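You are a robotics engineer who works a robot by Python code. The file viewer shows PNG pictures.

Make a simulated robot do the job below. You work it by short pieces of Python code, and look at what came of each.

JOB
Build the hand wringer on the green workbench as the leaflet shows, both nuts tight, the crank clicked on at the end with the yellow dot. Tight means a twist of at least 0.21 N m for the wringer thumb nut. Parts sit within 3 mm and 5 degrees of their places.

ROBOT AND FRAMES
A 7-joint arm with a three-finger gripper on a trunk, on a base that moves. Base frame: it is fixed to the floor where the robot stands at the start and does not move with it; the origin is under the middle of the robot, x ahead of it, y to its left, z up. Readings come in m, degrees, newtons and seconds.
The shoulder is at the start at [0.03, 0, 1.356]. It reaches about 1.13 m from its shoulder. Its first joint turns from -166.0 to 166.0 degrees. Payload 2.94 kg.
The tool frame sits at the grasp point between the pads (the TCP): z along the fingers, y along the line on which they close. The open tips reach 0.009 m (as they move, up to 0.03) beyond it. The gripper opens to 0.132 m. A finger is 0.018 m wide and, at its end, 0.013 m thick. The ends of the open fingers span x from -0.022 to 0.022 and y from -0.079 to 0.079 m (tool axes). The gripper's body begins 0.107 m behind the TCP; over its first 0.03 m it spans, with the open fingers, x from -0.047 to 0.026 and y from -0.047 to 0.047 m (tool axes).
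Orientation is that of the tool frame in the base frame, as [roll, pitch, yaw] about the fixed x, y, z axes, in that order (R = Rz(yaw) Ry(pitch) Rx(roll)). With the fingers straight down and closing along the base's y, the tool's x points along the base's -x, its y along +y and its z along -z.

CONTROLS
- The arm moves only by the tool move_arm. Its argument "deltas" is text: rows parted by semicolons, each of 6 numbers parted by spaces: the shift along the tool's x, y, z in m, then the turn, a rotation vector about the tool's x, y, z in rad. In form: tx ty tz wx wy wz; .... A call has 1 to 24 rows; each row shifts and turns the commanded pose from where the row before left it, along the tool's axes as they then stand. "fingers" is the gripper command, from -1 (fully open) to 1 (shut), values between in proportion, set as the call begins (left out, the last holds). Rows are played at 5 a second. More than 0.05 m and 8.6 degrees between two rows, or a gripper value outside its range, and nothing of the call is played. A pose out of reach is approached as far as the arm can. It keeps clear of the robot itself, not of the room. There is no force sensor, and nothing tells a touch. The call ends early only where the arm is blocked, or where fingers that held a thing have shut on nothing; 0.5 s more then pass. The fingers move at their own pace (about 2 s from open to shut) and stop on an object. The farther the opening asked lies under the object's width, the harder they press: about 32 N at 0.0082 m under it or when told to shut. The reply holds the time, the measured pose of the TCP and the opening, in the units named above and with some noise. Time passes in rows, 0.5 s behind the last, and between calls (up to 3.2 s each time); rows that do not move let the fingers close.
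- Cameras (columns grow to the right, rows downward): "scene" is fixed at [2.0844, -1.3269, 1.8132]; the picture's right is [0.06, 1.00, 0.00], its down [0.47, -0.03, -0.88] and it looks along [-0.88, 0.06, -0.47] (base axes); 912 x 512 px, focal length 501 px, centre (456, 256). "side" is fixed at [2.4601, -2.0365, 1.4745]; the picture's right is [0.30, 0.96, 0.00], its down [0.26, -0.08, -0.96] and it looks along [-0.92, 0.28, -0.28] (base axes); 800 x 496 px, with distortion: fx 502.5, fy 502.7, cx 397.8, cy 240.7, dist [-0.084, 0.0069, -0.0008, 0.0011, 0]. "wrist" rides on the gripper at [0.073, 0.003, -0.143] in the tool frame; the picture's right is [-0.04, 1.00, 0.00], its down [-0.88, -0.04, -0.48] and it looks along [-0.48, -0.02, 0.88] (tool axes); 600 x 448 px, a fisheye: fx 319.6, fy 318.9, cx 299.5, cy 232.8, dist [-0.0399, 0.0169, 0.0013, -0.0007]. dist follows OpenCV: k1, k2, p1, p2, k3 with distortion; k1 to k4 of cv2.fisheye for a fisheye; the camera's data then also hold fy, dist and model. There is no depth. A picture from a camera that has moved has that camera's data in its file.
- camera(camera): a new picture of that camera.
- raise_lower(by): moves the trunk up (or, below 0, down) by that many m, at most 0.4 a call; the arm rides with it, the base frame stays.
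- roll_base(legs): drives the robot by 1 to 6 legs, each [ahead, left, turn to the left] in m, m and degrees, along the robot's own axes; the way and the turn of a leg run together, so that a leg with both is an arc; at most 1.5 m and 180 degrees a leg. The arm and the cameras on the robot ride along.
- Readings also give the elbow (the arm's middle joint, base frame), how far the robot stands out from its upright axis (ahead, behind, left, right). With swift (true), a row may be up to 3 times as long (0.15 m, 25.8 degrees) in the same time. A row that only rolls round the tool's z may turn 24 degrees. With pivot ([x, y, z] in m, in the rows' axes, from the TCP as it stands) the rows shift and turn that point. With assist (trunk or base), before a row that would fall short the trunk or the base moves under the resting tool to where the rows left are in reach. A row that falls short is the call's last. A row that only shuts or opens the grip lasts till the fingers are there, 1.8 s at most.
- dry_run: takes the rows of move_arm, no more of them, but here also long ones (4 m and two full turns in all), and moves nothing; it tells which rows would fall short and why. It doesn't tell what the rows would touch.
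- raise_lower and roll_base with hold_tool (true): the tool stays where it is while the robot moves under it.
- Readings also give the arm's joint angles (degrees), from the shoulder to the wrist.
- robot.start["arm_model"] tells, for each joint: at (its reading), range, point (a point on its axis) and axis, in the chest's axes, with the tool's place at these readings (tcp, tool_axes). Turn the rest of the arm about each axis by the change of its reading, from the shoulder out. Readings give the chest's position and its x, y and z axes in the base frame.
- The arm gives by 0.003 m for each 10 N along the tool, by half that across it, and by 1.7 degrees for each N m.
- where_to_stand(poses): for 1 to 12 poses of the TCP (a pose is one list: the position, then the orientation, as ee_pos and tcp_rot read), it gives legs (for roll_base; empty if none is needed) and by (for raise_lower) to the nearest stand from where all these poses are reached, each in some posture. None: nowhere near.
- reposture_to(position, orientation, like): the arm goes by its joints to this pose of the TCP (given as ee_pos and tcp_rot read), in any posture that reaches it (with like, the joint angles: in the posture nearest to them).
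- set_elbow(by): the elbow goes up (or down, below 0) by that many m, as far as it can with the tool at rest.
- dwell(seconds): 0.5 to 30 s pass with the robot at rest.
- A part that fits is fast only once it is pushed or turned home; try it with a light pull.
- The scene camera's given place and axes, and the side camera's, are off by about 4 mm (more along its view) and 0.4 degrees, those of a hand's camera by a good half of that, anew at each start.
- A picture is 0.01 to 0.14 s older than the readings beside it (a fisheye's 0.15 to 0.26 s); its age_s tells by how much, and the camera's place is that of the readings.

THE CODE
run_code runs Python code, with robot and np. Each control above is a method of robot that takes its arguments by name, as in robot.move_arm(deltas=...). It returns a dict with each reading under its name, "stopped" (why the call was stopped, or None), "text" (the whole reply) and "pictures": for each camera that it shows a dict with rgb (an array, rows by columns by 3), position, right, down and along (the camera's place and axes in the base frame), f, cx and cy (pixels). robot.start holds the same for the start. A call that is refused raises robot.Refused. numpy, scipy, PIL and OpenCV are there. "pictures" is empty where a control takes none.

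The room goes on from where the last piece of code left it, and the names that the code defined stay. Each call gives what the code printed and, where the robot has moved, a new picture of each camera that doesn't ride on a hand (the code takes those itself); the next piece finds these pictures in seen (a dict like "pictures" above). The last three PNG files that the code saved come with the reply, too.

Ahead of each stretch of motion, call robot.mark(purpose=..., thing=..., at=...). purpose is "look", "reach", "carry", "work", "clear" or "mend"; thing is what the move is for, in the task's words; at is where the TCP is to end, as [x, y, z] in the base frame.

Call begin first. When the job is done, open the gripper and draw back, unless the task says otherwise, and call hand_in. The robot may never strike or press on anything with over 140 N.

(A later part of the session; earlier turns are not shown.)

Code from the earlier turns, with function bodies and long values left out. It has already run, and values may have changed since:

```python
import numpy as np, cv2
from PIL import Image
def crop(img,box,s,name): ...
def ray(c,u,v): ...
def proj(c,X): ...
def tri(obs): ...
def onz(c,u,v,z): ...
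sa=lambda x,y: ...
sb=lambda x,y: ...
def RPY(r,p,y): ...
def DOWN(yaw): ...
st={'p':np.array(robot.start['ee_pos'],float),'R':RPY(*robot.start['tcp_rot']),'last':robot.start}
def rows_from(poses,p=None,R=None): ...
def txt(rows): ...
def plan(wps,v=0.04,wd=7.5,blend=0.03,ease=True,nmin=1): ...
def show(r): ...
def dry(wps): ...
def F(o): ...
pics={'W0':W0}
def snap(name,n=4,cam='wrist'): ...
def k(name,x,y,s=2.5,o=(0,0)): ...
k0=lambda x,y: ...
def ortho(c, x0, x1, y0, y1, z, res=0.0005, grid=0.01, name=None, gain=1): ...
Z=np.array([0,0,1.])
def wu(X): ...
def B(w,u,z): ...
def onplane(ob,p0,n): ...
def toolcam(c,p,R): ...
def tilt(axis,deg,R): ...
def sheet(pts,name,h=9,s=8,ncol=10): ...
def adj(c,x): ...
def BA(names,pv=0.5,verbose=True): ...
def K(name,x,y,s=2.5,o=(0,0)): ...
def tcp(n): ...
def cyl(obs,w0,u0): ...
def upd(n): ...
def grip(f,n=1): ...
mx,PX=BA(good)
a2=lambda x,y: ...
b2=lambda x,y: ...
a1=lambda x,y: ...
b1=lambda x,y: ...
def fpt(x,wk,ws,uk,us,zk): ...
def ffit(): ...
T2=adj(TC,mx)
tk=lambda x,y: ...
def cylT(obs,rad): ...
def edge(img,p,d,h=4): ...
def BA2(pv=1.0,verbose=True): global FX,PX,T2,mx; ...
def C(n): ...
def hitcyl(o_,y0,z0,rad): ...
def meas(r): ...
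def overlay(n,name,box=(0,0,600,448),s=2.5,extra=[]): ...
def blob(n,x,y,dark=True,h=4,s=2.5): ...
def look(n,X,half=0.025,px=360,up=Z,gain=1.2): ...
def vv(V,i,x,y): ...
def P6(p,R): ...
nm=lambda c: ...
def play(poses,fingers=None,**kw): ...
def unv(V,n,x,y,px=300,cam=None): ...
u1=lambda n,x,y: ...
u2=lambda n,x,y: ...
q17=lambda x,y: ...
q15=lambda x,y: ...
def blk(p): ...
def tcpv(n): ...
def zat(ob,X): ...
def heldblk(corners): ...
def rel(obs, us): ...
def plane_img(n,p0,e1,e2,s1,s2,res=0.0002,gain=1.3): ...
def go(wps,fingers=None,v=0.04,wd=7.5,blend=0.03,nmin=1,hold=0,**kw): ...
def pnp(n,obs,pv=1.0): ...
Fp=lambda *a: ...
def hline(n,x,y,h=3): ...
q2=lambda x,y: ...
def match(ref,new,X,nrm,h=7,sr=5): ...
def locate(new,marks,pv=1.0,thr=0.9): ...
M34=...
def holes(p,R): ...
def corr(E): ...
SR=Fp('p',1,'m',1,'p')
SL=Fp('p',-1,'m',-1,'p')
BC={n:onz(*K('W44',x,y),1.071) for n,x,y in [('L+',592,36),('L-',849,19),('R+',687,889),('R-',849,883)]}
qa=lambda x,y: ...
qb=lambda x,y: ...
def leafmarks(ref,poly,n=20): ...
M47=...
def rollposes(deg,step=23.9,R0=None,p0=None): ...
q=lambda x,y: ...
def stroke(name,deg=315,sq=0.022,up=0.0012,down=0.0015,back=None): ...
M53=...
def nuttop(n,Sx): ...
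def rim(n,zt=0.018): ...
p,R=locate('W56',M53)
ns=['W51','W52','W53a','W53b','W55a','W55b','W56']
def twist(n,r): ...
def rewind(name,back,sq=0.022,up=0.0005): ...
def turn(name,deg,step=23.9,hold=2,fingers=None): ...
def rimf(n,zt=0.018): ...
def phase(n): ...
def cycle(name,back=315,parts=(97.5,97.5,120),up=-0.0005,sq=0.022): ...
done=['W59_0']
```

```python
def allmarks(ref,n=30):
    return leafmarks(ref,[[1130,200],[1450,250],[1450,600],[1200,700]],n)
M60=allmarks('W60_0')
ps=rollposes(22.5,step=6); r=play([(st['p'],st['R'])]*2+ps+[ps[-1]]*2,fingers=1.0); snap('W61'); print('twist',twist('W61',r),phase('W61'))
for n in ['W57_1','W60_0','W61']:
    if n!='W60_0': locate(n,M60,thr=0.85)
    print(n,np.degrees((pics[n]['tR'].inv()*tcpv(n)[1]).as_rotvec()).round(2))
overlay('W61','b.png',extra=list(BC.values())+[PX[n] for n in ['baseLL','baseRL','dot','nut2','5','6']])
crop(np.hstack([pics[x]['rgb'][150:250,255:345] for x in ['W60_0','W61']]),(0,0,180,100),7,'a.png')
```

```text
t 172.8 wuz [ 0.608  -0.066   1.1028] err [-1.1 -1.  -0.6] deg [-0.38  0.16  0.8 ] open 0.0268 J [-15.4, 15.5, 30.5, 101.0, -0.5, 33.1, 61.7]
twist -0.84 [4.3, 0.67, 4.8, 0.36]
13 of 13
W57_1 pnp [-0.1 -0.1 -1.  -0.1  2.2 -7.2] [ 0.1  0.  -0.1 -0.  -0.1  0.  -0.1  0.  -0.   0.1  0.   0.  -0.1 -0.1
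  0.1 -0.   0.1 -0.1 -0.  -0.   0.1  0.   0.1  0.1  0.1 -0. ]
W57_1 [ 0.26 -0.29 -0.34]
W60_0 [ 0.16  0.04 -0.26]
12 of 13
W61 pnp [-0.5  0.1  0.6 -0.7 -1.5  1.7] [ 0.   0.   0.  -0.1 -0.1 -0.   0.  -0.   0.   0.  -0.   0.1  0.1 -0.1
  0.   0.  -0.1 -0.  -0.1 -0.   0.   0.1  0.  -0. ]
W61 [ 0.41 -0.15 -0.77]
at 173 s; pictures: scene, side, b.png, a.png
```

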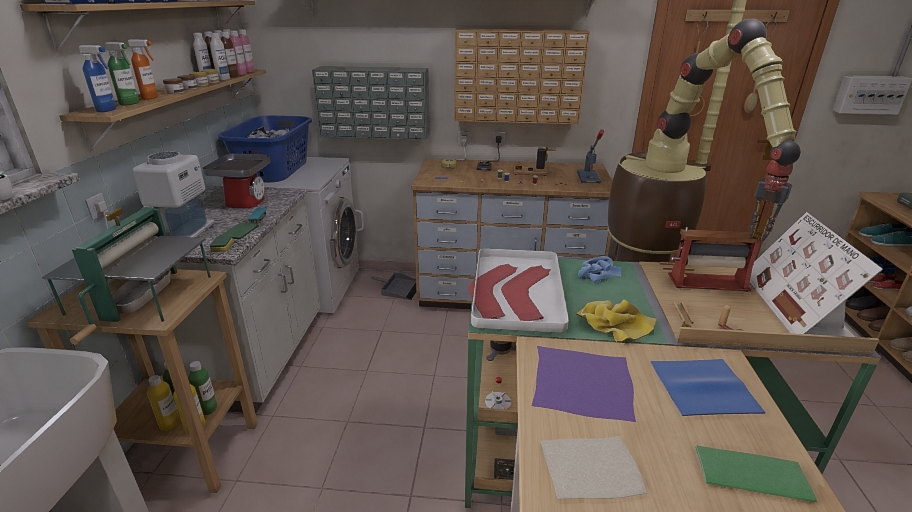

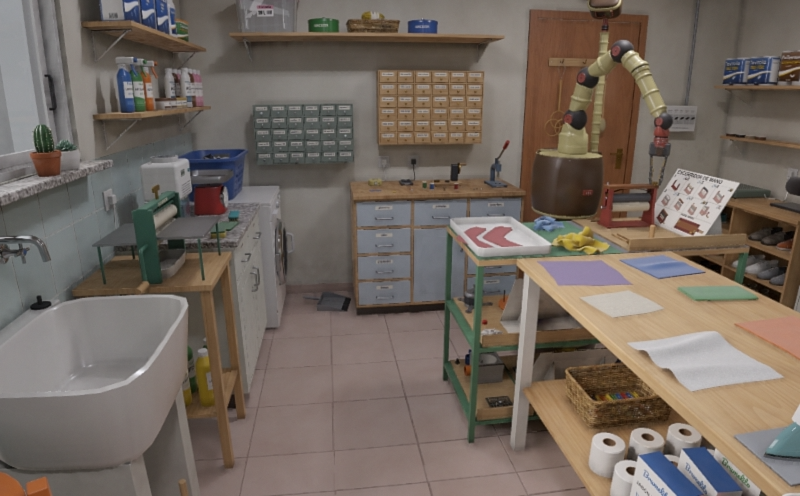

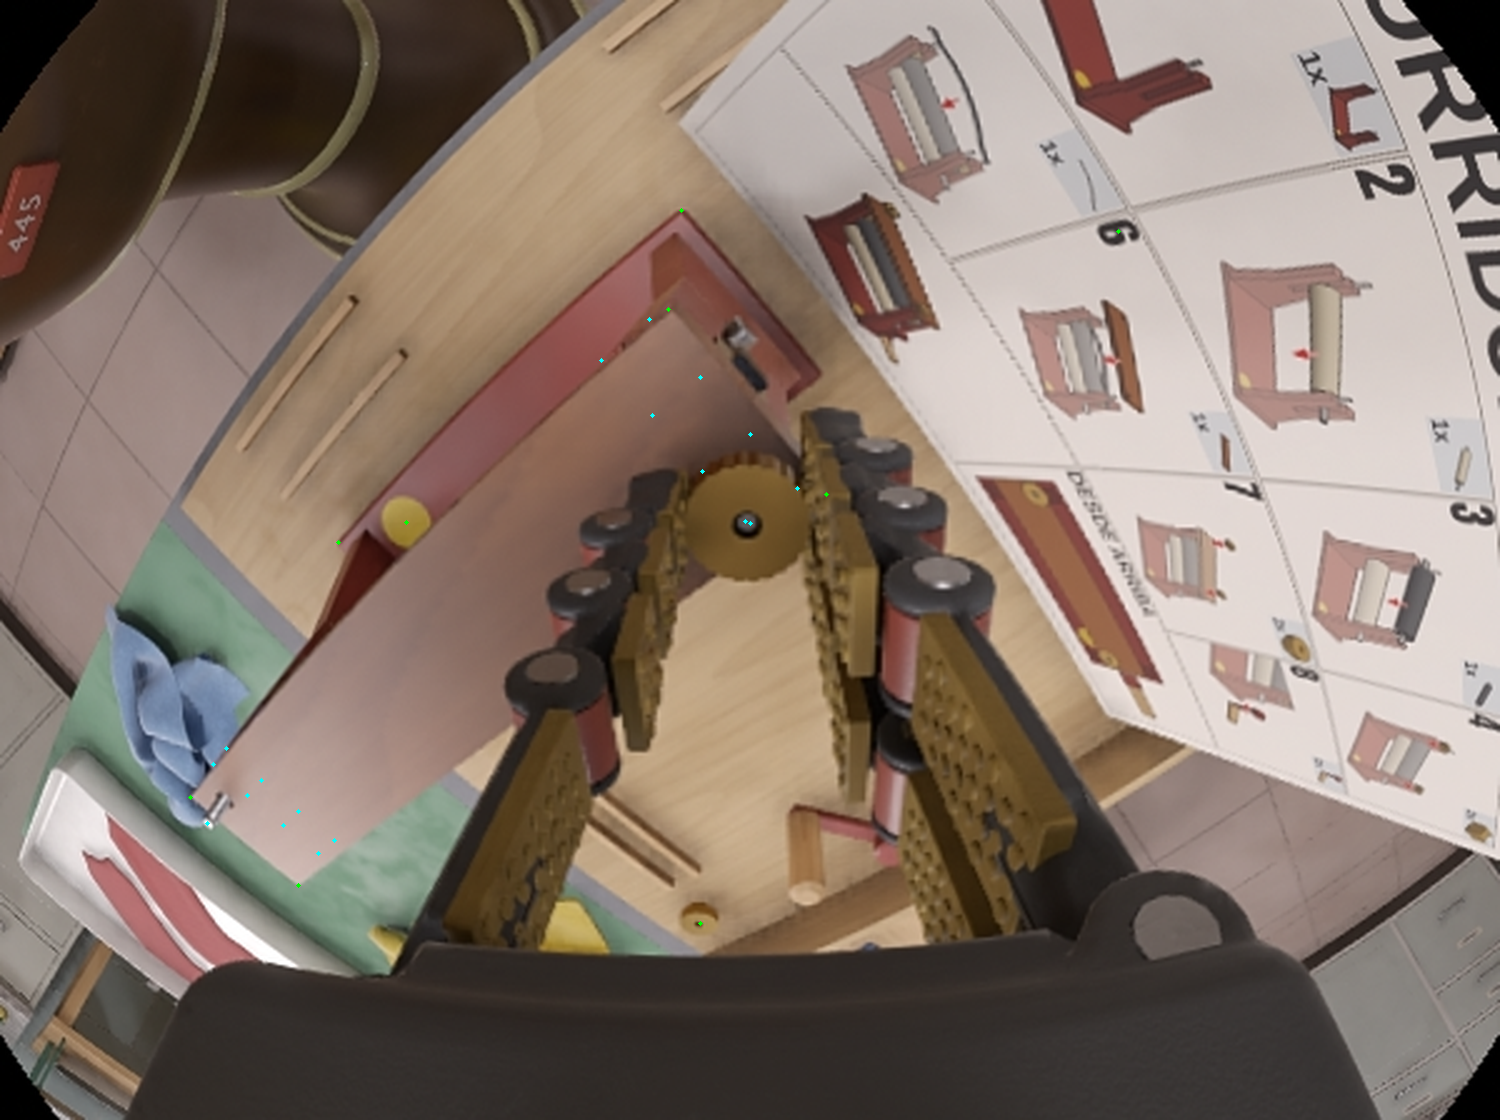

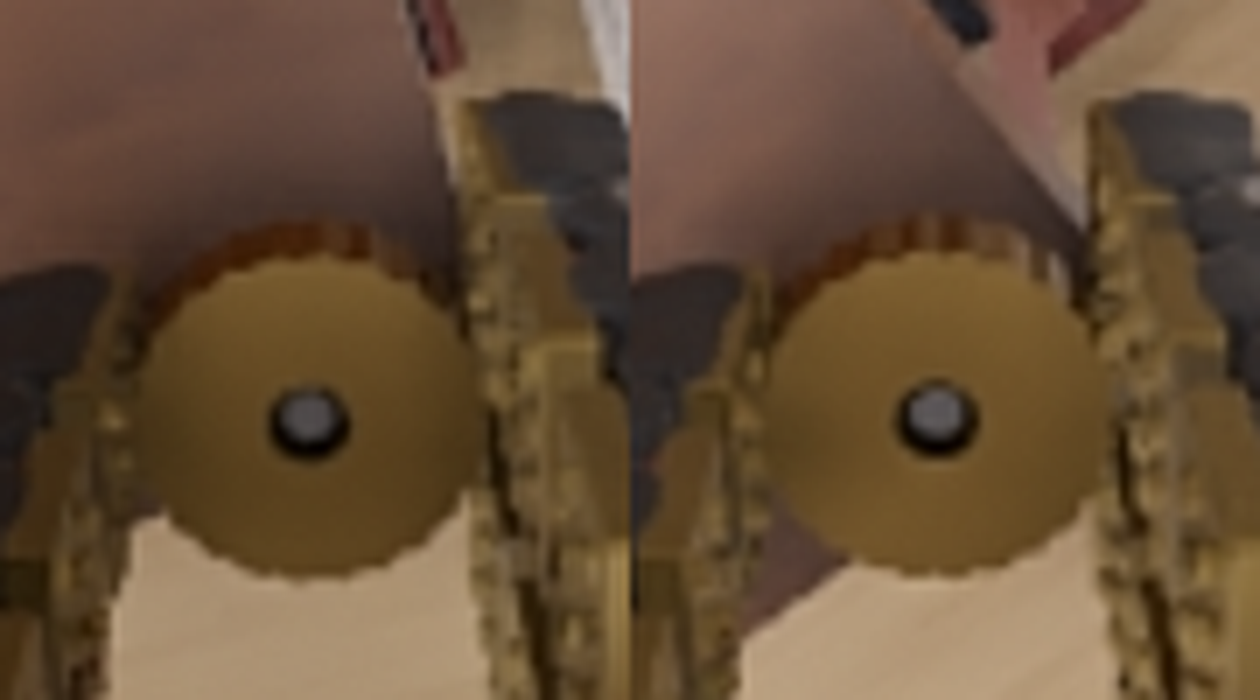

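```python
print(st)
print({k_:np.round(wu(v),4) for k_,v in PX.items()})
print({k_:np.round(wu(v),4) for k_,v in BC.items()})
print(wu(SL),wu(SR))
```

```text
{'p': array([ 0.59007601, -0.16456208,  1.10341799]), 'R': Rotation.from_matrix(array([[-6.81998360e-01,  7.31353702e-01, -2.02125022e-17],
                            [ 7.31353702e-01,  6.81998360e-01, -1.20785150e-16],
                            [-7.45517735e-17, -9.71577629e-17, -1.00000000e+00]])), 'last': {'stopped': None, 'text': "clock: 172.8\nee_pos: [0.5888, -0.1654, 1.1028]\ntcp_rot: [-179.6, 0.1, 133.8]\nopening: 0.0268\njoint angles: [-15.4, 15.5, 30.5, 101.0, -0.5, 33.1, 61.7]\nelbow: [0.3353, -0.2361, 1.6986]\njoints allow a turn about the tool's z of: [110.0, -230.0]\ntrunk travel left (down, up): [-0.42, 0.12]\nrobot x, y, heading: [0.0615, -0.3032, -0.2]\nstands out: [0.589, 0.27, 0.27, 0.27]\nchest position: [0.0681, -0.2977, 1.3558]\nchest axes: [[1.0, -0.0041, -0.0047], [0.0041, 1.0, -0.0019], [0.0047, 0.0019, 1.0]]", 'clock': 172.8, 'ee_pos': [0.5888, -0.1654, 1.1028], 'tcp_rot': [-179.6, 0.1, 133.8], 'opening': 0.0268, 'joint angles': [-15.4, 15.5, 30.5, 101.0, -0.5, 33.1, 61.7], 'elbow': [0.3353, -0.2361, 1.6986], "joints allow a turn about the tool's z of": [110.0, -230.0], 'trunk travel left (down, up)': [-0.42, 0.12], 'robot x, y, heading': [0.0615, -0.3032, -0.2], 'stands out': [0.589, 0.27, 0.27, 0.27], 'chest position': [0.0681, -0.2977, 1.3558], 'chest axes': [[1.0, -0.0041, -0.0047], [0.0041, 1.0, -0.0019], [0.0047, 0.0019, 1.0]], 'pictures': {}}, 'off': array([-0.00118434, -0.0010185 ,  0.0005    ]), 'dR': Rotation.from_matrix(array([[ 0.99997559, -0.00519843, -0.00466942],
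                            [ 0.00521201,  0.99998221,  0.00289976],
                            [ 0.00465427, -0.00292403,  0.99998489]]))}
{'dot': array([ 0.5609, -0.267 ,  0.881 ]), 'barholeR': array([ 0.7291, -0.1385,  0.8833]), 'barholeL': array([ 0.6955, -0.3682,  0.8829]), 'studL': array([ 0.5733, -0.2971,  1.0845]), 'nut1': array([ 0.7697, -0.0611,  0.8852]), 'hub': array([ 0.9211, -0.1996,  0.8891]), 'baseLL': array([ 0.5398, -0.3129,  0.8791]), 'baseLH': array([ 0.643 , -0.313 ,  0.8771]), 'baseRL': array([ 0.5405, -0.0515,  0.8799]), 'leafBR': array([ 0.9261, -0.0335,  0.8756]), 'boardc': array([ 0.4416, -0.3968,  0.868 ]), 'prLa': array([ 0.6195, -0.3046,  1.0544]), 'prLb': array([ 0.6193, -0.2893,  1.0546]), '6': array([0.6232, 0.059 , 1.0252]), '5': array([0.5224, 0.0607, 1.0251]), '1': array([0.5211, 0.1036, 1.1018]), 'nutpic': array([ 0.7349, -0.0025,  0.9222]), 'dot1': array([0.5776, 0.0693, 1.0419]), 'prRb': array([ 0.5628, -0.0751,  1.0556]), 'baseRH': array([ 0.643 , -0.052 ,  0.8793]), 'nut2': array([ 0.9028, -0.3556,  0.8855]), 'dot9': array([ 0.629 , -0.0186,  0.887 ]), 'dot5': array([0.5773, 0.0255, 0.9648]), 'nutpic2': array([ 0.8586, -0.0146,  0.9058]), 'b1A': array([ 0.8774, -0.2871,  0.8907]), 'b1B': array([ 0.8932, -0.3021,  0.8899]), 'b1C': array([ 0.8911, -0.2718,  0.8916]), 'b1D': array([ 0.9077, -0.2871,  0.8894]), 'b2A': array([ 0.8969, -0.0979,  0.8899]), 'b2B': array([ 0.9031, -0.1189,  0.8909]), 'b2C': array([ 0.9165, -0.0921,  0.8903]), 'b2D': array([ 0.9223, -0.1129,  0.8914])}
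{'L+': array([ 0.6197, -0.3126,  1.0712]), 'L-': array([ 0.5627, -0.3129,  1.0713]), 'R+': array([ 0.6197, -0.0517,  1.071 ]), 'R-': array([ 0.5626, -0.0517,  1.0711])}
[ 0.5733 -0.297   1.0847] [ 0.6084 -0.0672  1.0847]
at 173 s; pictures: none, as the robot has not moved
```

```python
print(list(pics.keys()))
print([(m[0],np.round(wu(m[1]),3)) for m in M34]); print([(m[0],np.round(wu(m[1]),3)) for m in M47]); print([(m[0],np.round(wu(m[1]),3)) for m in M53])
snap('sc60',cam='scene'); snap('sd60',cam='side')
Image.fromarray(pics['sc60']['rgb']).save('a.png'); Image.fromarray(pics['sd60']['rgb']).save('b.png')
```

```text
['W0', 'S0', 'D0', 'W1', 'W2', 'W3', 'W4', 'W5', 'W6', 'W7', 'S1', 'D1', 'W8', 'S2', 'W9', 'S3', 'W10', 'W11', 'W12', 'W13', 'W14', 'S4', 'W15', 'W16', 'W17', 'W18', 'W19', 'W20', 'S5', 'W21', 'W22', 'W23', 'W24', 'S6', 'W25', 'W26', 'W27', 'W28', 'W29', 'W30', 'W31', 'W32', 'S7', 'W33', 'W34', 'S8', 'W35', 'W36', 'S9', 'W37', 'W38', 'D2', 'S10', 'W39', 'W40', 'S11', 'W41', 'W42', 'W43', 'S12', 'W44', 'W45', 'W46', 'W47', 'S13', 'D3', 'W48', 'W49', 'W50', 'W51', 'W52', 'W53a', 'W53b', 'W54', 'W55a', 'W55b', 'W56', 'W57', 'W57_0', 'W57_1', 'W57_2', 'W58', 'W59', 'W59_0', 'W60_0', 'W61']
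[('W34', array([ 0.496, -0.321,  0.876])), ('W34', array([ 0.495, -0.202,  0.876])), ('W34', array([ 0.456, -0.322,  0.876])), ('W34', array([ 0.455, -0.203,  0.876])), ('W34', array([ 0.747, -0.35 ,  0.876])), ('W34', array([ 0.748, -0.324,  0.876])), ('W34', array([ 0.867, -0.35 ,  0.876])), ('W34', array([ 0.865, -0.324,  0.876])), ('W34', array([ 0.903, -0.356,  0.886])), ('W34', array([ 0.921, -0.2  ,  0.889])), ('W34', array([ 0.952, -0.396,  0.87 ])), ('W34', array([ 0.858, -0.015,  0.906])), ('W34', array([ 0.926, -0.033,  0.876])), ('W34', array([ 0.905, -0.011,  0.915])), ('W34', array([0.869, 0.033, 0.991])), ('W34', array([0.824, 0.054, 1.027])), ('W34', array([0.899, 0.051, 1.026])), ('W34', array([0.879, 0.025, 0.977])), ('W34', array([0.865, 0.003, 0.938])), ('W34', array([0.84 , 0.025, 0.976])), ('W34', array([0.659, 0.038, 0.99 ])), ('W34', array([0.647, 0.048, 1.008]))]
[('W47', array([ 0.62 , -0.052,  1.071])), ('W47', array([ 0.62 , -0.313,  1.071])), ('W47', array([ 0.62 , -0.052,  1.071])), ('W47', array([ 0.62 , -0.313,  1.071])), ('W47', array([ 0.573, -0.297,  1.085])), ('W47', array([ 0.62 , -0.067,  0.959])), ('W47', array([ 0.643, -0.052,  0.879])), ('W47', array([ 0.643, -0.313,  0.877])), ('W47', array([ 0.748, -0.324,  0.876])), ('W47', array([ 0.748, -0.351,  0.876])), ('W47', array([0.723, 0.014, 0.951])), ('W47', array([0.627, 0.098, 1.097])), ('W47', array([0.538, 0.111, 1.115])), ('W47', array([0.539, 0.076, 1.052])), ('W47', array([0.721, 0.053, 1.021])), ('W47', array([0.626, 0.061, 1.029])), ('W47', array([0.724, 0.101, 1.106])), ('W47', array([0.575, 0.111, 1.118])), ('W47', array([0.601, 0.109, 1.115])), ('W47', array([0.633, 0.108, 1.115])), ('W47', array([0.581, 0.075, 1.052])), ('W47', array([0.687, 0.107, 1.115]))]
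[('W52', array([ 0.735, -0.002,  0.922])), ('W52', array([0.578, 0.069, 1.042])), ('W52', array([0.623, 0.059, 1.025])), ('W52', array([0.522, 0.061, 1.025])), ('W52', array([ 0.903, -0.356,  0.886])), ('W52', array([ 0.921, -0.2  ,  0.889])), ('W52', array([ 0.54 , -0.052,  0.88 ])), ('W52', array([ 0.643, -0.313,  0.877])), ('W52', array([ 0.62 , -0.052,  1.071])), ('W52', array([ 0.62 , -0.052,  1.071])), ('W52', array([0.626, 0.061, 1.029])), ('W52', array([ 0.643, -0.01 ,  0.904])), ('W52', array([0.538, 0.076, 1.052])), ('W52', array([0.644, 0.048, 1.008])), ('W52', array([0.593, 0.099, 1.096])), ('W52', array([0.582, 0.075, 1.052])), ('W52', array([0.599, 0.109, 1.115])), ('W52', array([0.579, 0.011, 0.938])), ('W52', array([0.596, 0.056, 1.02 ])), ('W52', array([0.669, 0.041, 0.997]))]
at 173 s; pictures: a.png, b.png
```

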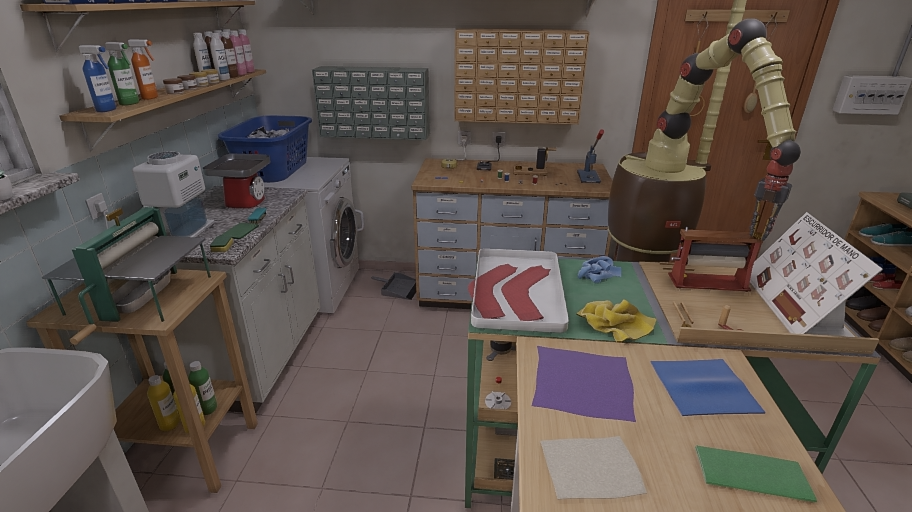

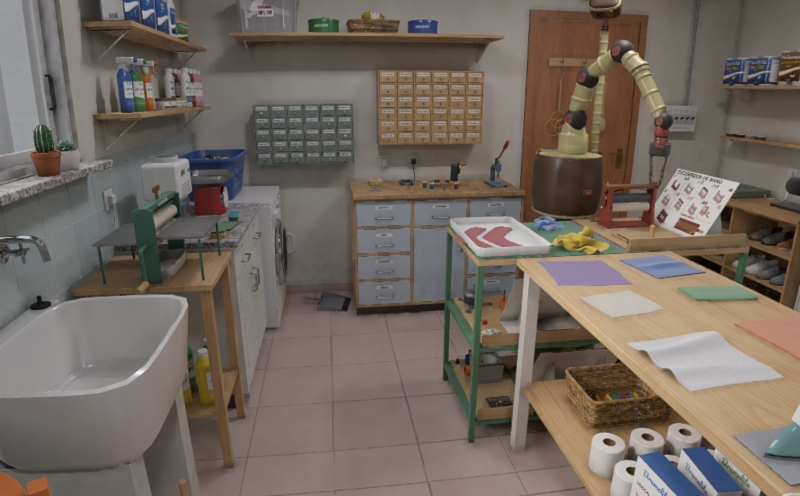

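```python
cand=[]
for n in pics:
    if n[0]=='W':
        c=C(n); uv=proj(c,PX['nut2']); d=np.linalg.norm(c['position']-PX['nut2'])
        if 10<uv[0]<590 and 10<uv[1]<440 and (PX['nut2']-c['position'])@c['along']>0: cand.append((round(d,3),n,uv.round(0)))
cand.sort(key=lambda x:x[0]); print(cand[:14])
ims=[look(n,PX['nut2'],half=0.08,px=400)['rgb'] for _,n,_ in cand[:6]]
Image.fromarray(np.vstack([np.hstack(ims[:3]),np.hstack(ims[3:])])).save('a.png')
crop(pics['W34']['rgb'],(0,0,600,448),2.5,'b.png')
for n in ['W43','W44','W45','W46','W47','W48','W49']: print(n,wu(pics[n]['tp']),pics[n]['tR'].as_euler('xyz',degrees=True).round(1),wu(tcpv(n)[0]))
```

```text
[(np.float64(0.215), 'W18', array([240., 280.])), (np.float64(0.241), 'W17', array([245., 253.])), (np.float64(0.253), 'W39', array([ 16., 113.])), (np.float64(0.284), 'W38', array([ 55., 108.])), (np.float64(0.334), 'W15', array([243., 217.])), (np.float64(0.336), 'W16', array([247., 223.])), (np.float64(0.438), 'W14', array([23., 49.])), (np.float64(0.466), 'W37', array([44., 51.])), (np.float64(0.468), 'W36', array([46., 51.])), (np.float64(0.475), 'W35', array([51., 51.])), (np.float64(0.478), 'W43', array([54., 60.])), (np.float64(0.482), 'W8', array([53., 39.])), (np.float64(0.492), 'W34', array([61., 52.])), (np.float64(0.492), 'W44', array([63., 60.]))]
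W43 [ 0.5921 -0.1984  1.0875] [-180.     0.   -99.8] [ 0.5915 -0.1995  1.0911]
W44 [ 0.5921 -0.1984  1.1095] [-180.     0.   -99.8] [ 0.5907 -0.2004  1.1098]
W45 [ 0.7707 -0.0611  0.9452] [-180.     0.   -99.5] [ 0.7681 -0.0642  0.9458]
W46 [ 0.772  -0.0587  0.9027] [-180.     0.   -99.5] [ 0.7715 -0.061   0.9026]
W47 [ 0.6094 -0.066   1.1272] [-180.     0.    -9.5] [ 0.6099 -0.0679  1.127 ]
W48 [ 0.6083 -0.0653  1.1197] [-180.     0.    -9.5] [ 0.6079 -0.0675  1.1208]
W49 [ 0.6088 -0.0649  1.1127] [-180.     0.    -9.5] [ 0.6077 -0.0667  1.1141]
at 173 s; pictures: a.png, b.png
```

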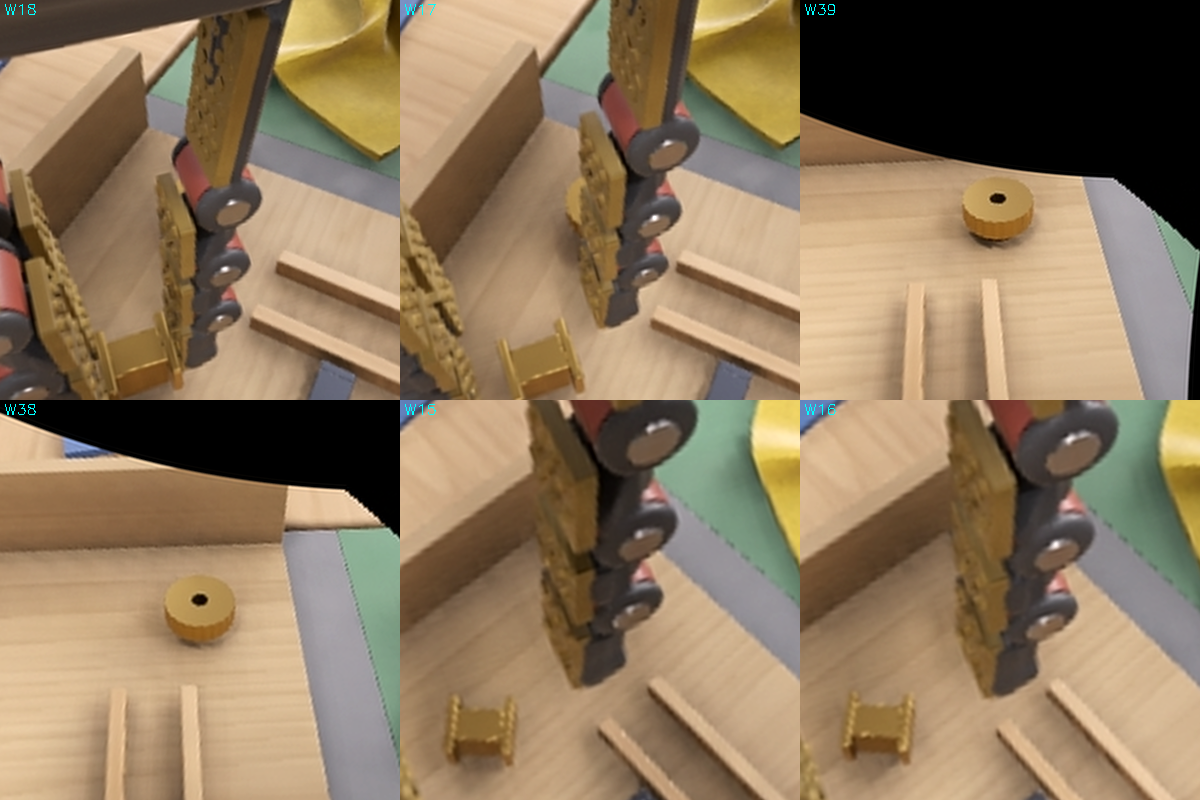

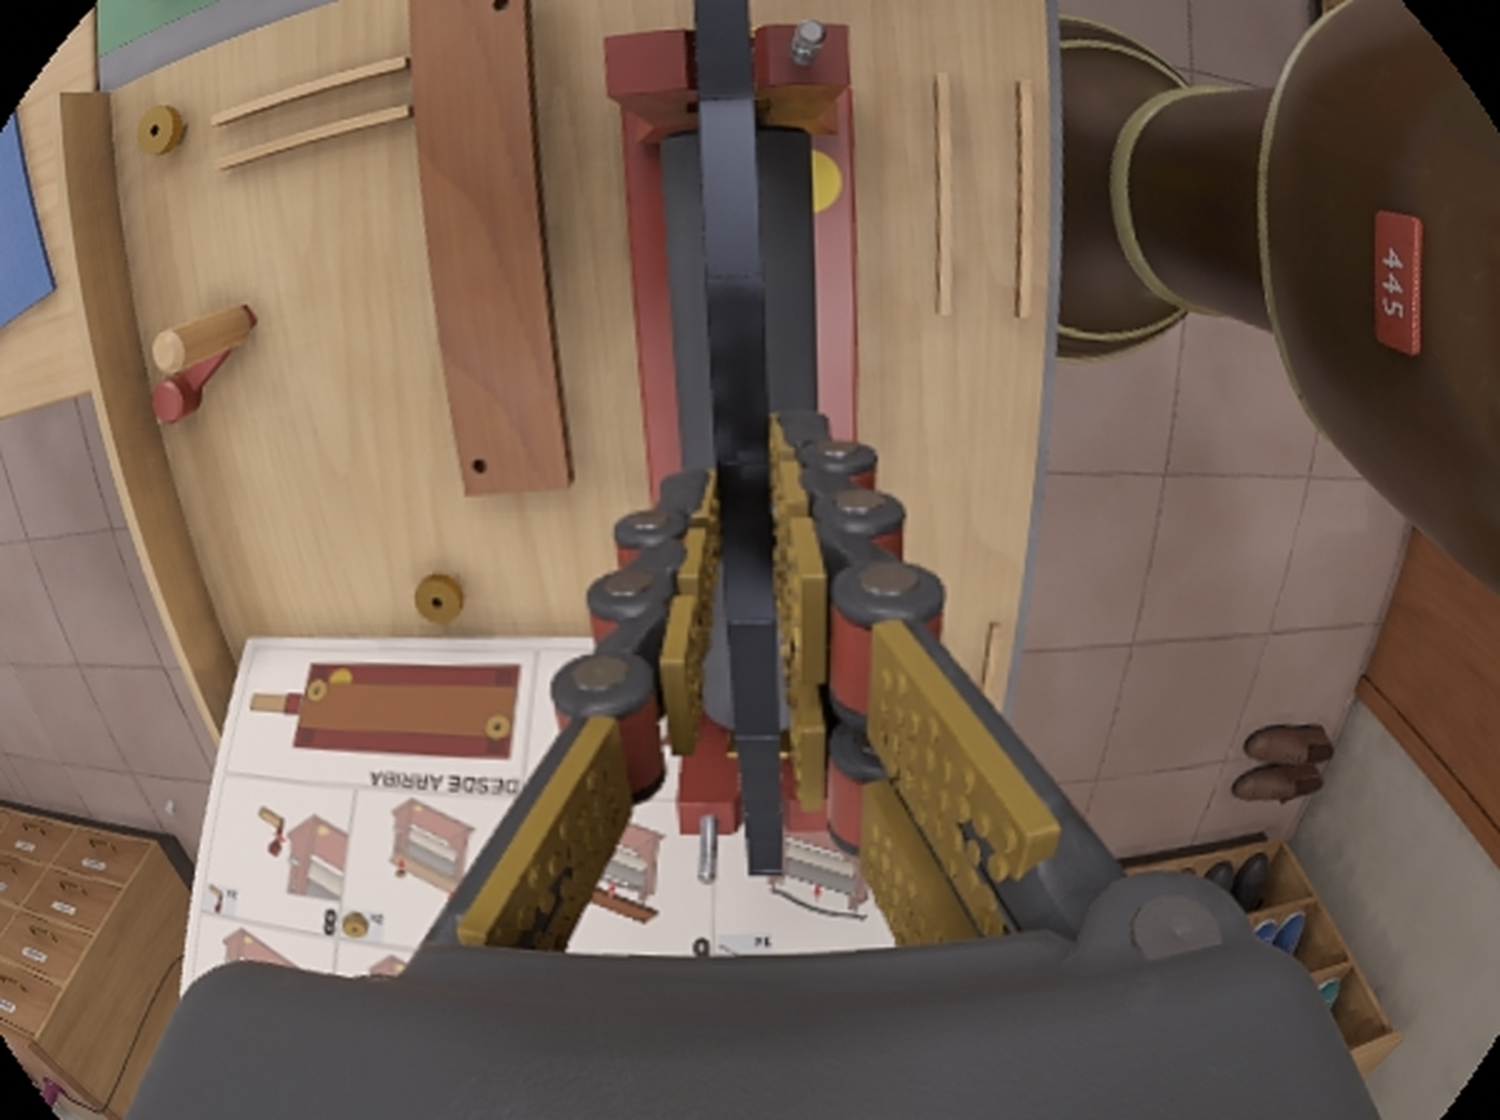

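```python
n2=PX['nut2']; Rg=DOWN(170.5)
pre=n2+0.06*Z+B(0.001,0.0015,0)
robot.mark(purpose='clear',thing='wringer thumb nut',at=list(st['p']+0.04*Z))
grip(F(0.046))
robot.mark(purpose='reach',thing='second wringer thumb nut',at=list(n2+0.018*Z))
p0=st['p'].copy()
r=go([(p0+0.045*Z,DOWN(136)),(B(0.70,-0.155,1.135),DOWN(147)),(pre+0.045*Z,Rg),(pre,Rg)],hold=2)
snap('W62'); print(locate('W62',M34))
overlay('W62','a.png',extra=[n2,PX['hub'],B(0.866,-0.2328,0.942)])
```

```text
t 173.7 wuz [ 0.6085 -0.0667  1.1047] err [-0.7 -1.8  1.3] deg [-0.22  0.04  0.2 ] open 0.0458 J [-15.4, 15.4, 30.5, 101.0, -0.3, 33.0, 62.2]
t 178.0 wuz [ 0.903  -0.3533  0.9457] err [-0.8  0.8  0.2] deg [-0.  -0.1  0. ] open 0.0458 J [14.9, 61.6, 17.4, 52.9, 0.3, 47.7, -5.9]
2 of 22
W62 pnp [  0.2   0.5  -1.2  -0.7   2.7 -17.4] [-0.1  0.2  0.2 -0.2]
(array([ 0.83295987, -0.49900849,  0.94599768]), Rotation.from_matrix(array([[-9.89225835e-01,  1.46394865e-01, -8.89525697e-04],
                            [ 1.46396412e-01,  9.89223909e-01, -2.03678257e-03],
                            [ 5.81765576e-04, -2.14506131e-03, -9.99997530e-01]])))
at 178 s; pictures: scene, side, a.png
```

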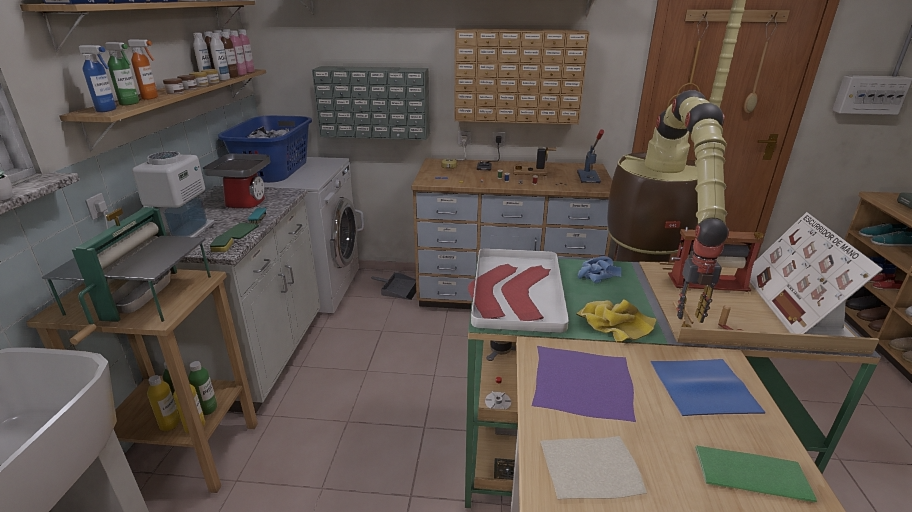

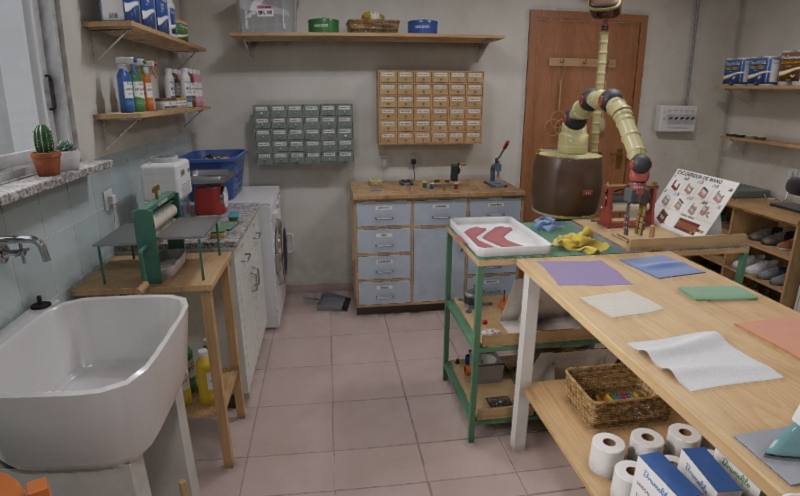

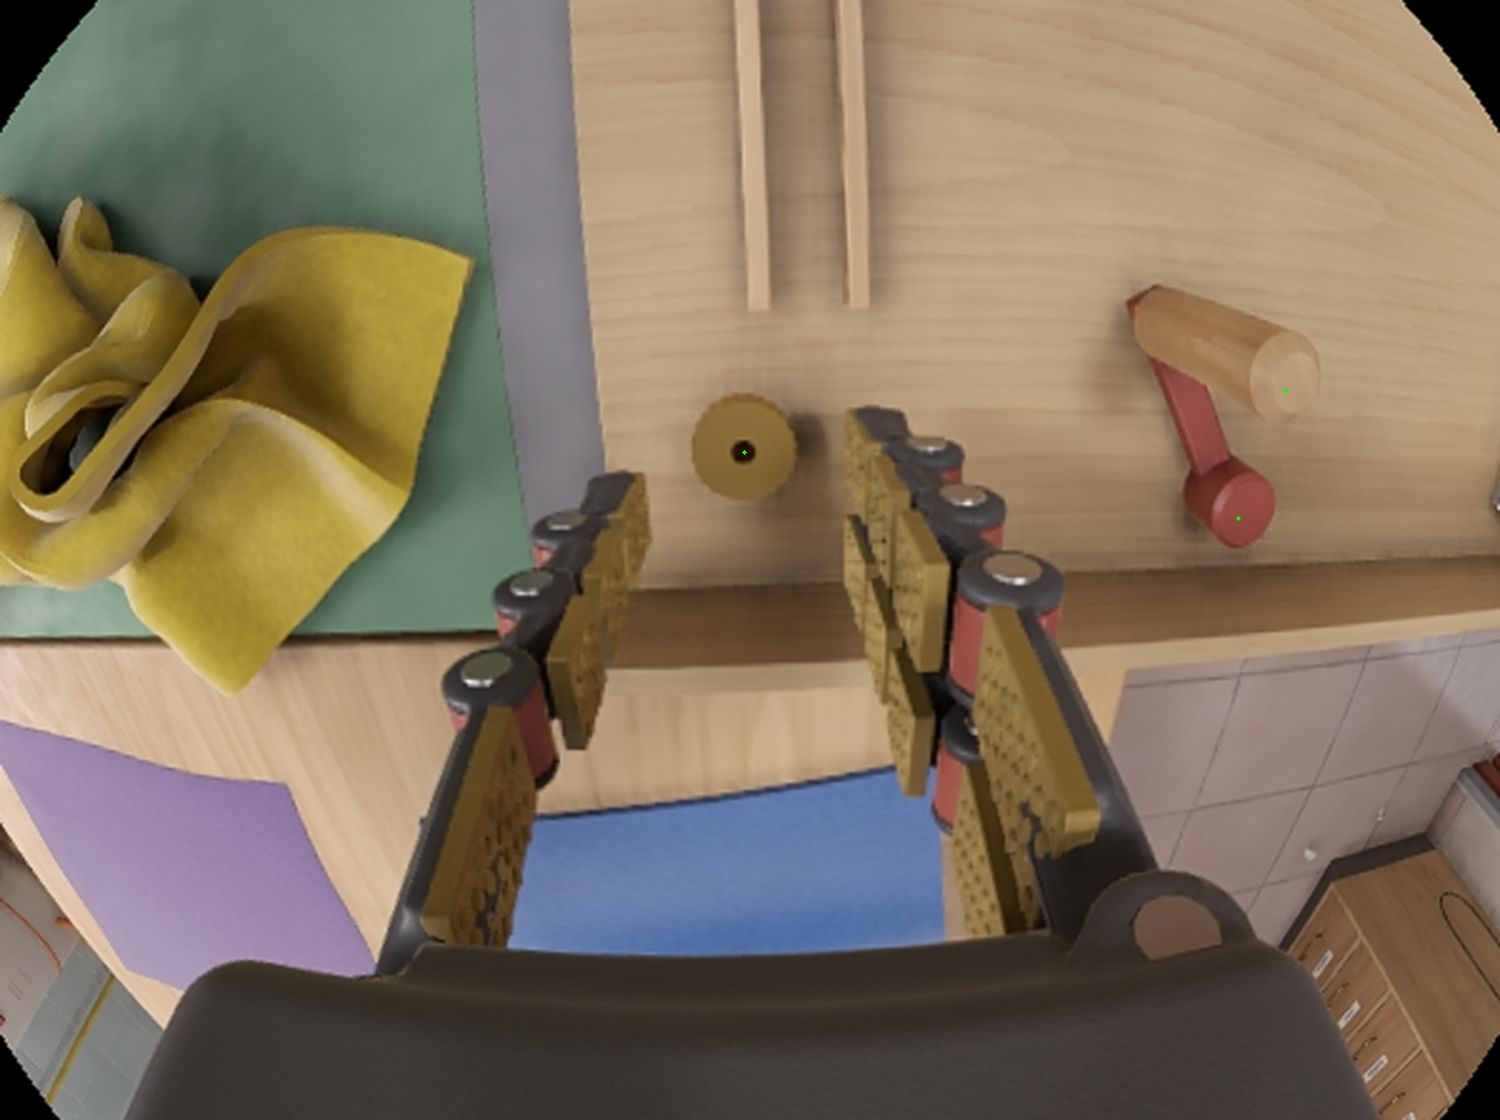

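```python
c=adj(pics['W62'],mx)
Xn=onz((c,296.9,180.3),0.8855); print(wu(Xn), wu(tcp('W62')[0]), wu(tcpv('W62')[0]))
p,R=tcpv('W62'); Xv=onz((C('W62'),296.9,180.3),0.8855); print('tool',R.inv().apply(Xv-p))
print('hub raw',wu(onz((c,1238/2.5-.5,510/2.5-.5),0.889)),'rail ends',wu(onz((c,760/2.5-.5,309/2.5-.5),0.876)),wu(onz((c,860/2.5-.5,307/2.5-.5),0.876)))
print([wu(m[1]) for m in M34[6:10]])
print('nut dia',np.linalg.norm(onz((c,692/2.5-.5,450/2.5-.5),0.8855)-onz((c,796/2.5-.5,450/2.5-.5),0.8855)))
crop(pics['W62']['rgb'],(430,100,550,230),9,'a.png')
```

```text
Traceback (most recent call last):
  File "code82", line 2, in <module>
    Xn=onz((c,296.9,180.3),0.8855); print(wu(Xn), wu(tcp('W62')[0]), wu(tcpv('W62')[0]))
TypeError: onz() missing 2 required positional arguments: 'v' and 'z'
at 178 s; pictures: none, as the robot has not moved
```

```python
Xn=onz(c,296.9,180.3,0.8855); print(wu(Xn), wu(tcp('W62')[0]), wu(tcpv('W62')[0]))
p,R=tcpv('W62'); Xv=onz(C('W62'),296.9,180.3,0.8855); print('tool',R.inv().apply(Xv-p))
print('hub raw',wu(onz(c,1238/2.5-.5,510/2.5-.5,0.889)),'rail ends',wu(onz(c,760/2.5-.5,309/2.5-.5,0.876)),wu(onz(c,860/2.5-.5,307/2.5-.5,0.876)))
print([wu(m[1]) for m in M34[6:10]])
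print('nut dia',np.linalg.norm(onz(c,692/2.5-.5,450/2.5-.5,0.8855)-onz(c,796/2.5-.5,450/2.5-.5,0.8855)))
crop(pics['W62']['rgb'],(430,100,550,230),9,'a.png')
```

```text
[ 0.902  -0.356   0.8855] [ 0.9039 -0.3552  0.9446] [ 0.9039 -0.3547  0.946 ]
tool [ 0.00136272 -0.00107941  0.06050093]
hub raw [ 0.9208 -0.2013  0.889 ] rail ends [ 0.8646 -0.35    0.876 ] [ 0.8647 -0.3233  0.876 ]
[array([ 0.8668, -0.3498,  0.876 ]), array([ 0.8651, -0.3237,  0.876 ]), array([ 0.9028, -0.3556,  0.8855]), array([ 0.9211, -0.1996,  0.8891])]
nut dia 0.027909317440596784
at 178 s; pictures: a.png
```

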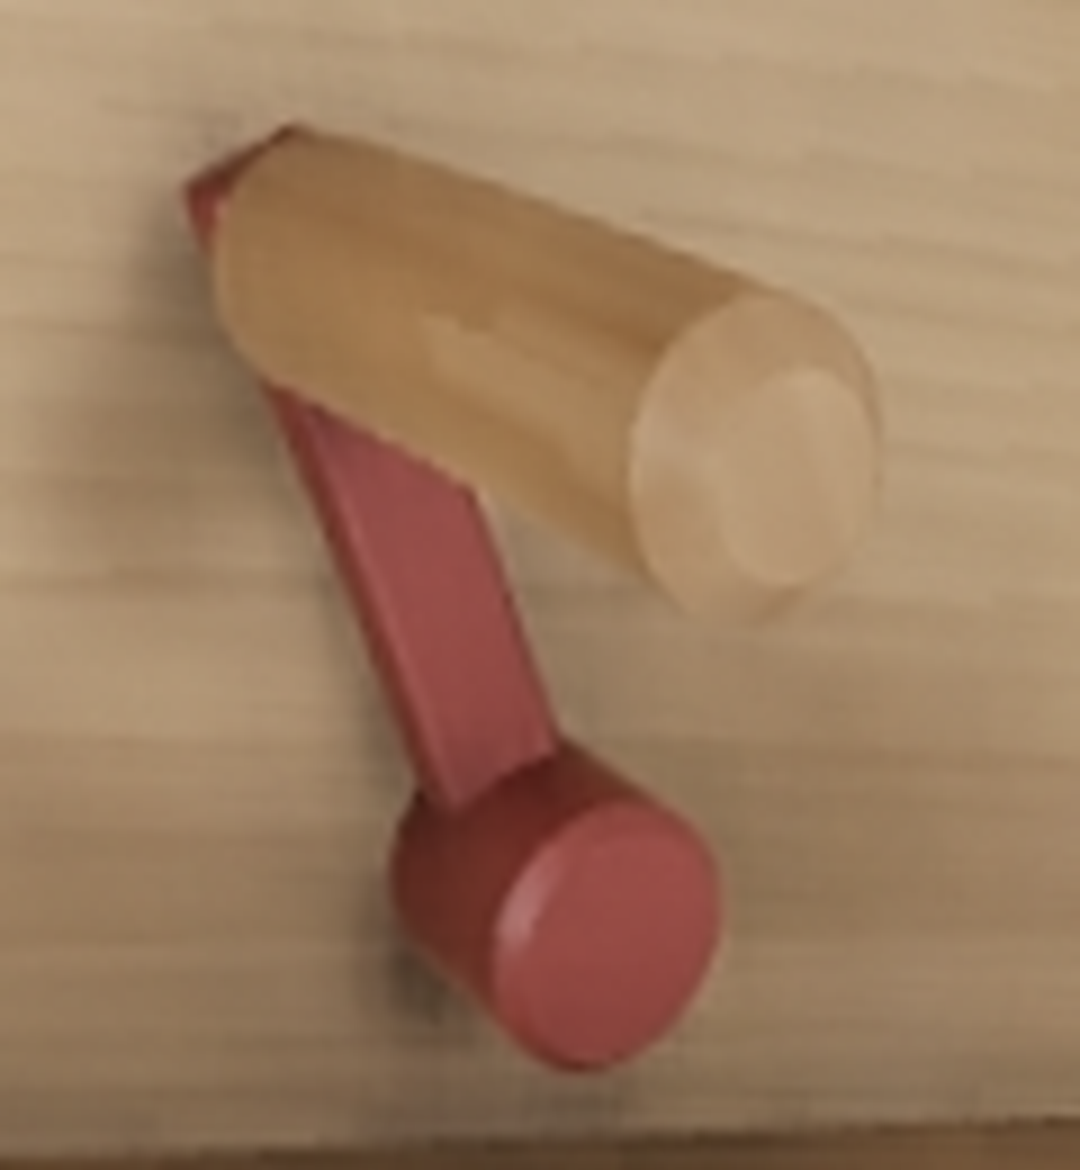

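```python
tgt=st['p']+st['R'].apply([0.0014,-0.0011,0.0])
tgt[2]=0.9033
r=go([(tgt,None)],v=0.02,hold=1)
snap('W63'); p,R=tcp('W63')
o=blob('W63',*( (proj(C('W63'),Xn)+.5)*2.5)); print(o[1:], R.inv().apply(onz(C('W63'),o[1],o[2],0.8855)-tcpv('W63')[0]))
crop(pics['W63']['rgb'],(200,130,400,280),6,'a.png')
```

```text
t 179.2 wuz [ 0.9024 -0.3548  0.905 ] err [0.  0.4 1.7] deg [ 0.1 -0.1  0. ] open 0.0458 J [15.0, 65.7, 17.6, 50.4, 0.3, 45.9, -6.0]
(np.float64(298.02705882352944), np.float64(209.19529411764705)) [-0.00089232 -0.00023019  0.01741082]
at 179 s; pictures: scene, side, a.png
```

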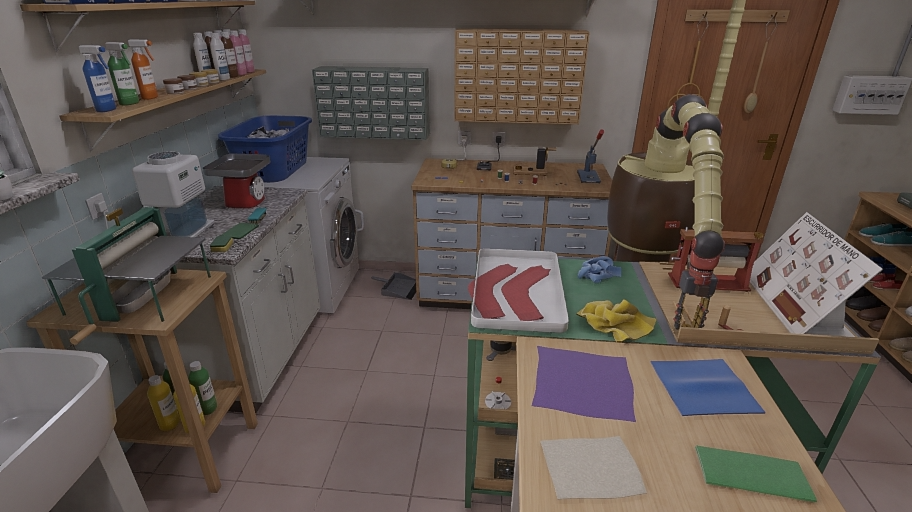

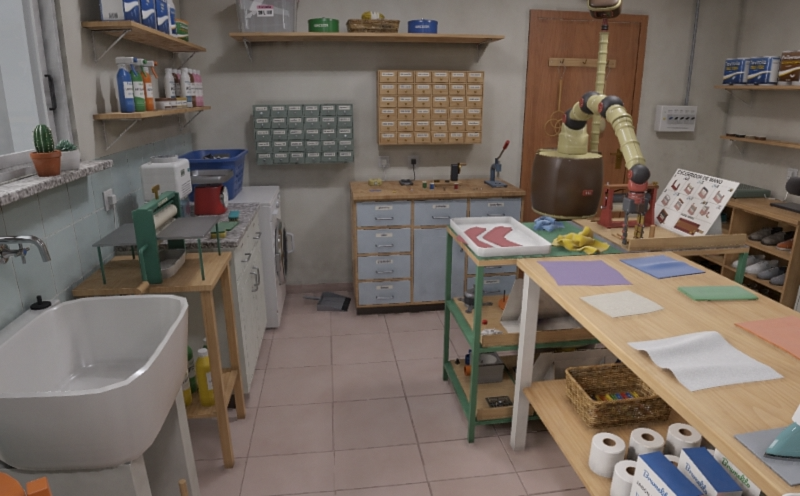

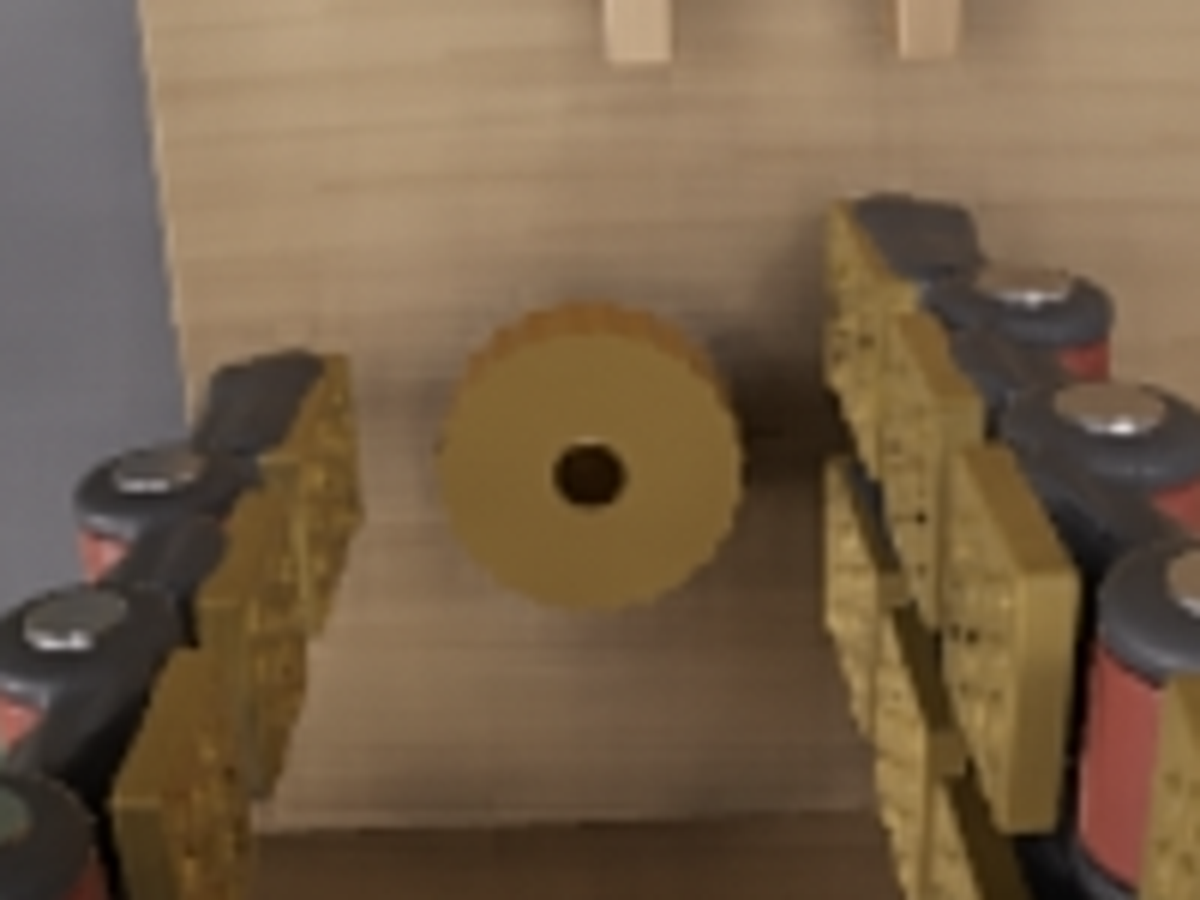

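```python
r=grip(1.0); snap('W64'); o=blob('W64',298.8*2.5+1.25,208*2.5+1.25); print(o[1:])
assert 0.025<r['opening']<0.029
hov=SL+B(0.001,0.0012,0); hov[2]=1.126
robot.mark(purpose='carry',thing='second wringer thumb nut',at=[hov[0],hov[1],1.104])
p0=st['p'].copy()
r=go([(p0+0.06*Z,DOWN(174)),(B(0.70,-0.32,1.14),DOWN(262)),(hov+0.014*Z,DOWN(324)),(hov,DOWN(324))],wd=8.0,hold=3)
snap('W65'); print(blob('W65',298.8*2.5+1.25,208*2.5+1.25)[1:])
overlay('W65','a.png',extra=[SL]+list(BC.values())+[PX['dot'],PX['baseLL'],PX['baseLH'],PX['boardc']])
```

```text
t 180.4 wuz [ 0.9027 -0.3547  0.9036] err [0.3 0.6 0.3] deg [-0.2  0.2  0.2] open 0.0267 J [14.9, 65.9, 17.5, 50.2, -0.3, 46.2, -5.5]
(np.float64(298.6225254146603), np.float64(209.57276618512572))
t 186.3 wuz [ 0.5743 -0.2963  1.1267] err [ 0.  -0.5  0.7] deg [-0.22  0.22 -0.1 ] open 0.0267 J [11.5, 4.7, 32.4, 112.6, -0.1, 30.2, -155.6]
t 186.6 wuz [ 0.5742 -0.2962  1.1264] err [-0.1 -0.4  0.4] deg [-0.22  0.22 -0.1 ] open 0.0267 J [11.5, 4.7, 32.5, 112.6, -0.1, 30.2, -155.6]
(np.float64(298.68388197781474), np.float64(209.62491579467374))
at 187 s; pictures: scene, side, a.png
```

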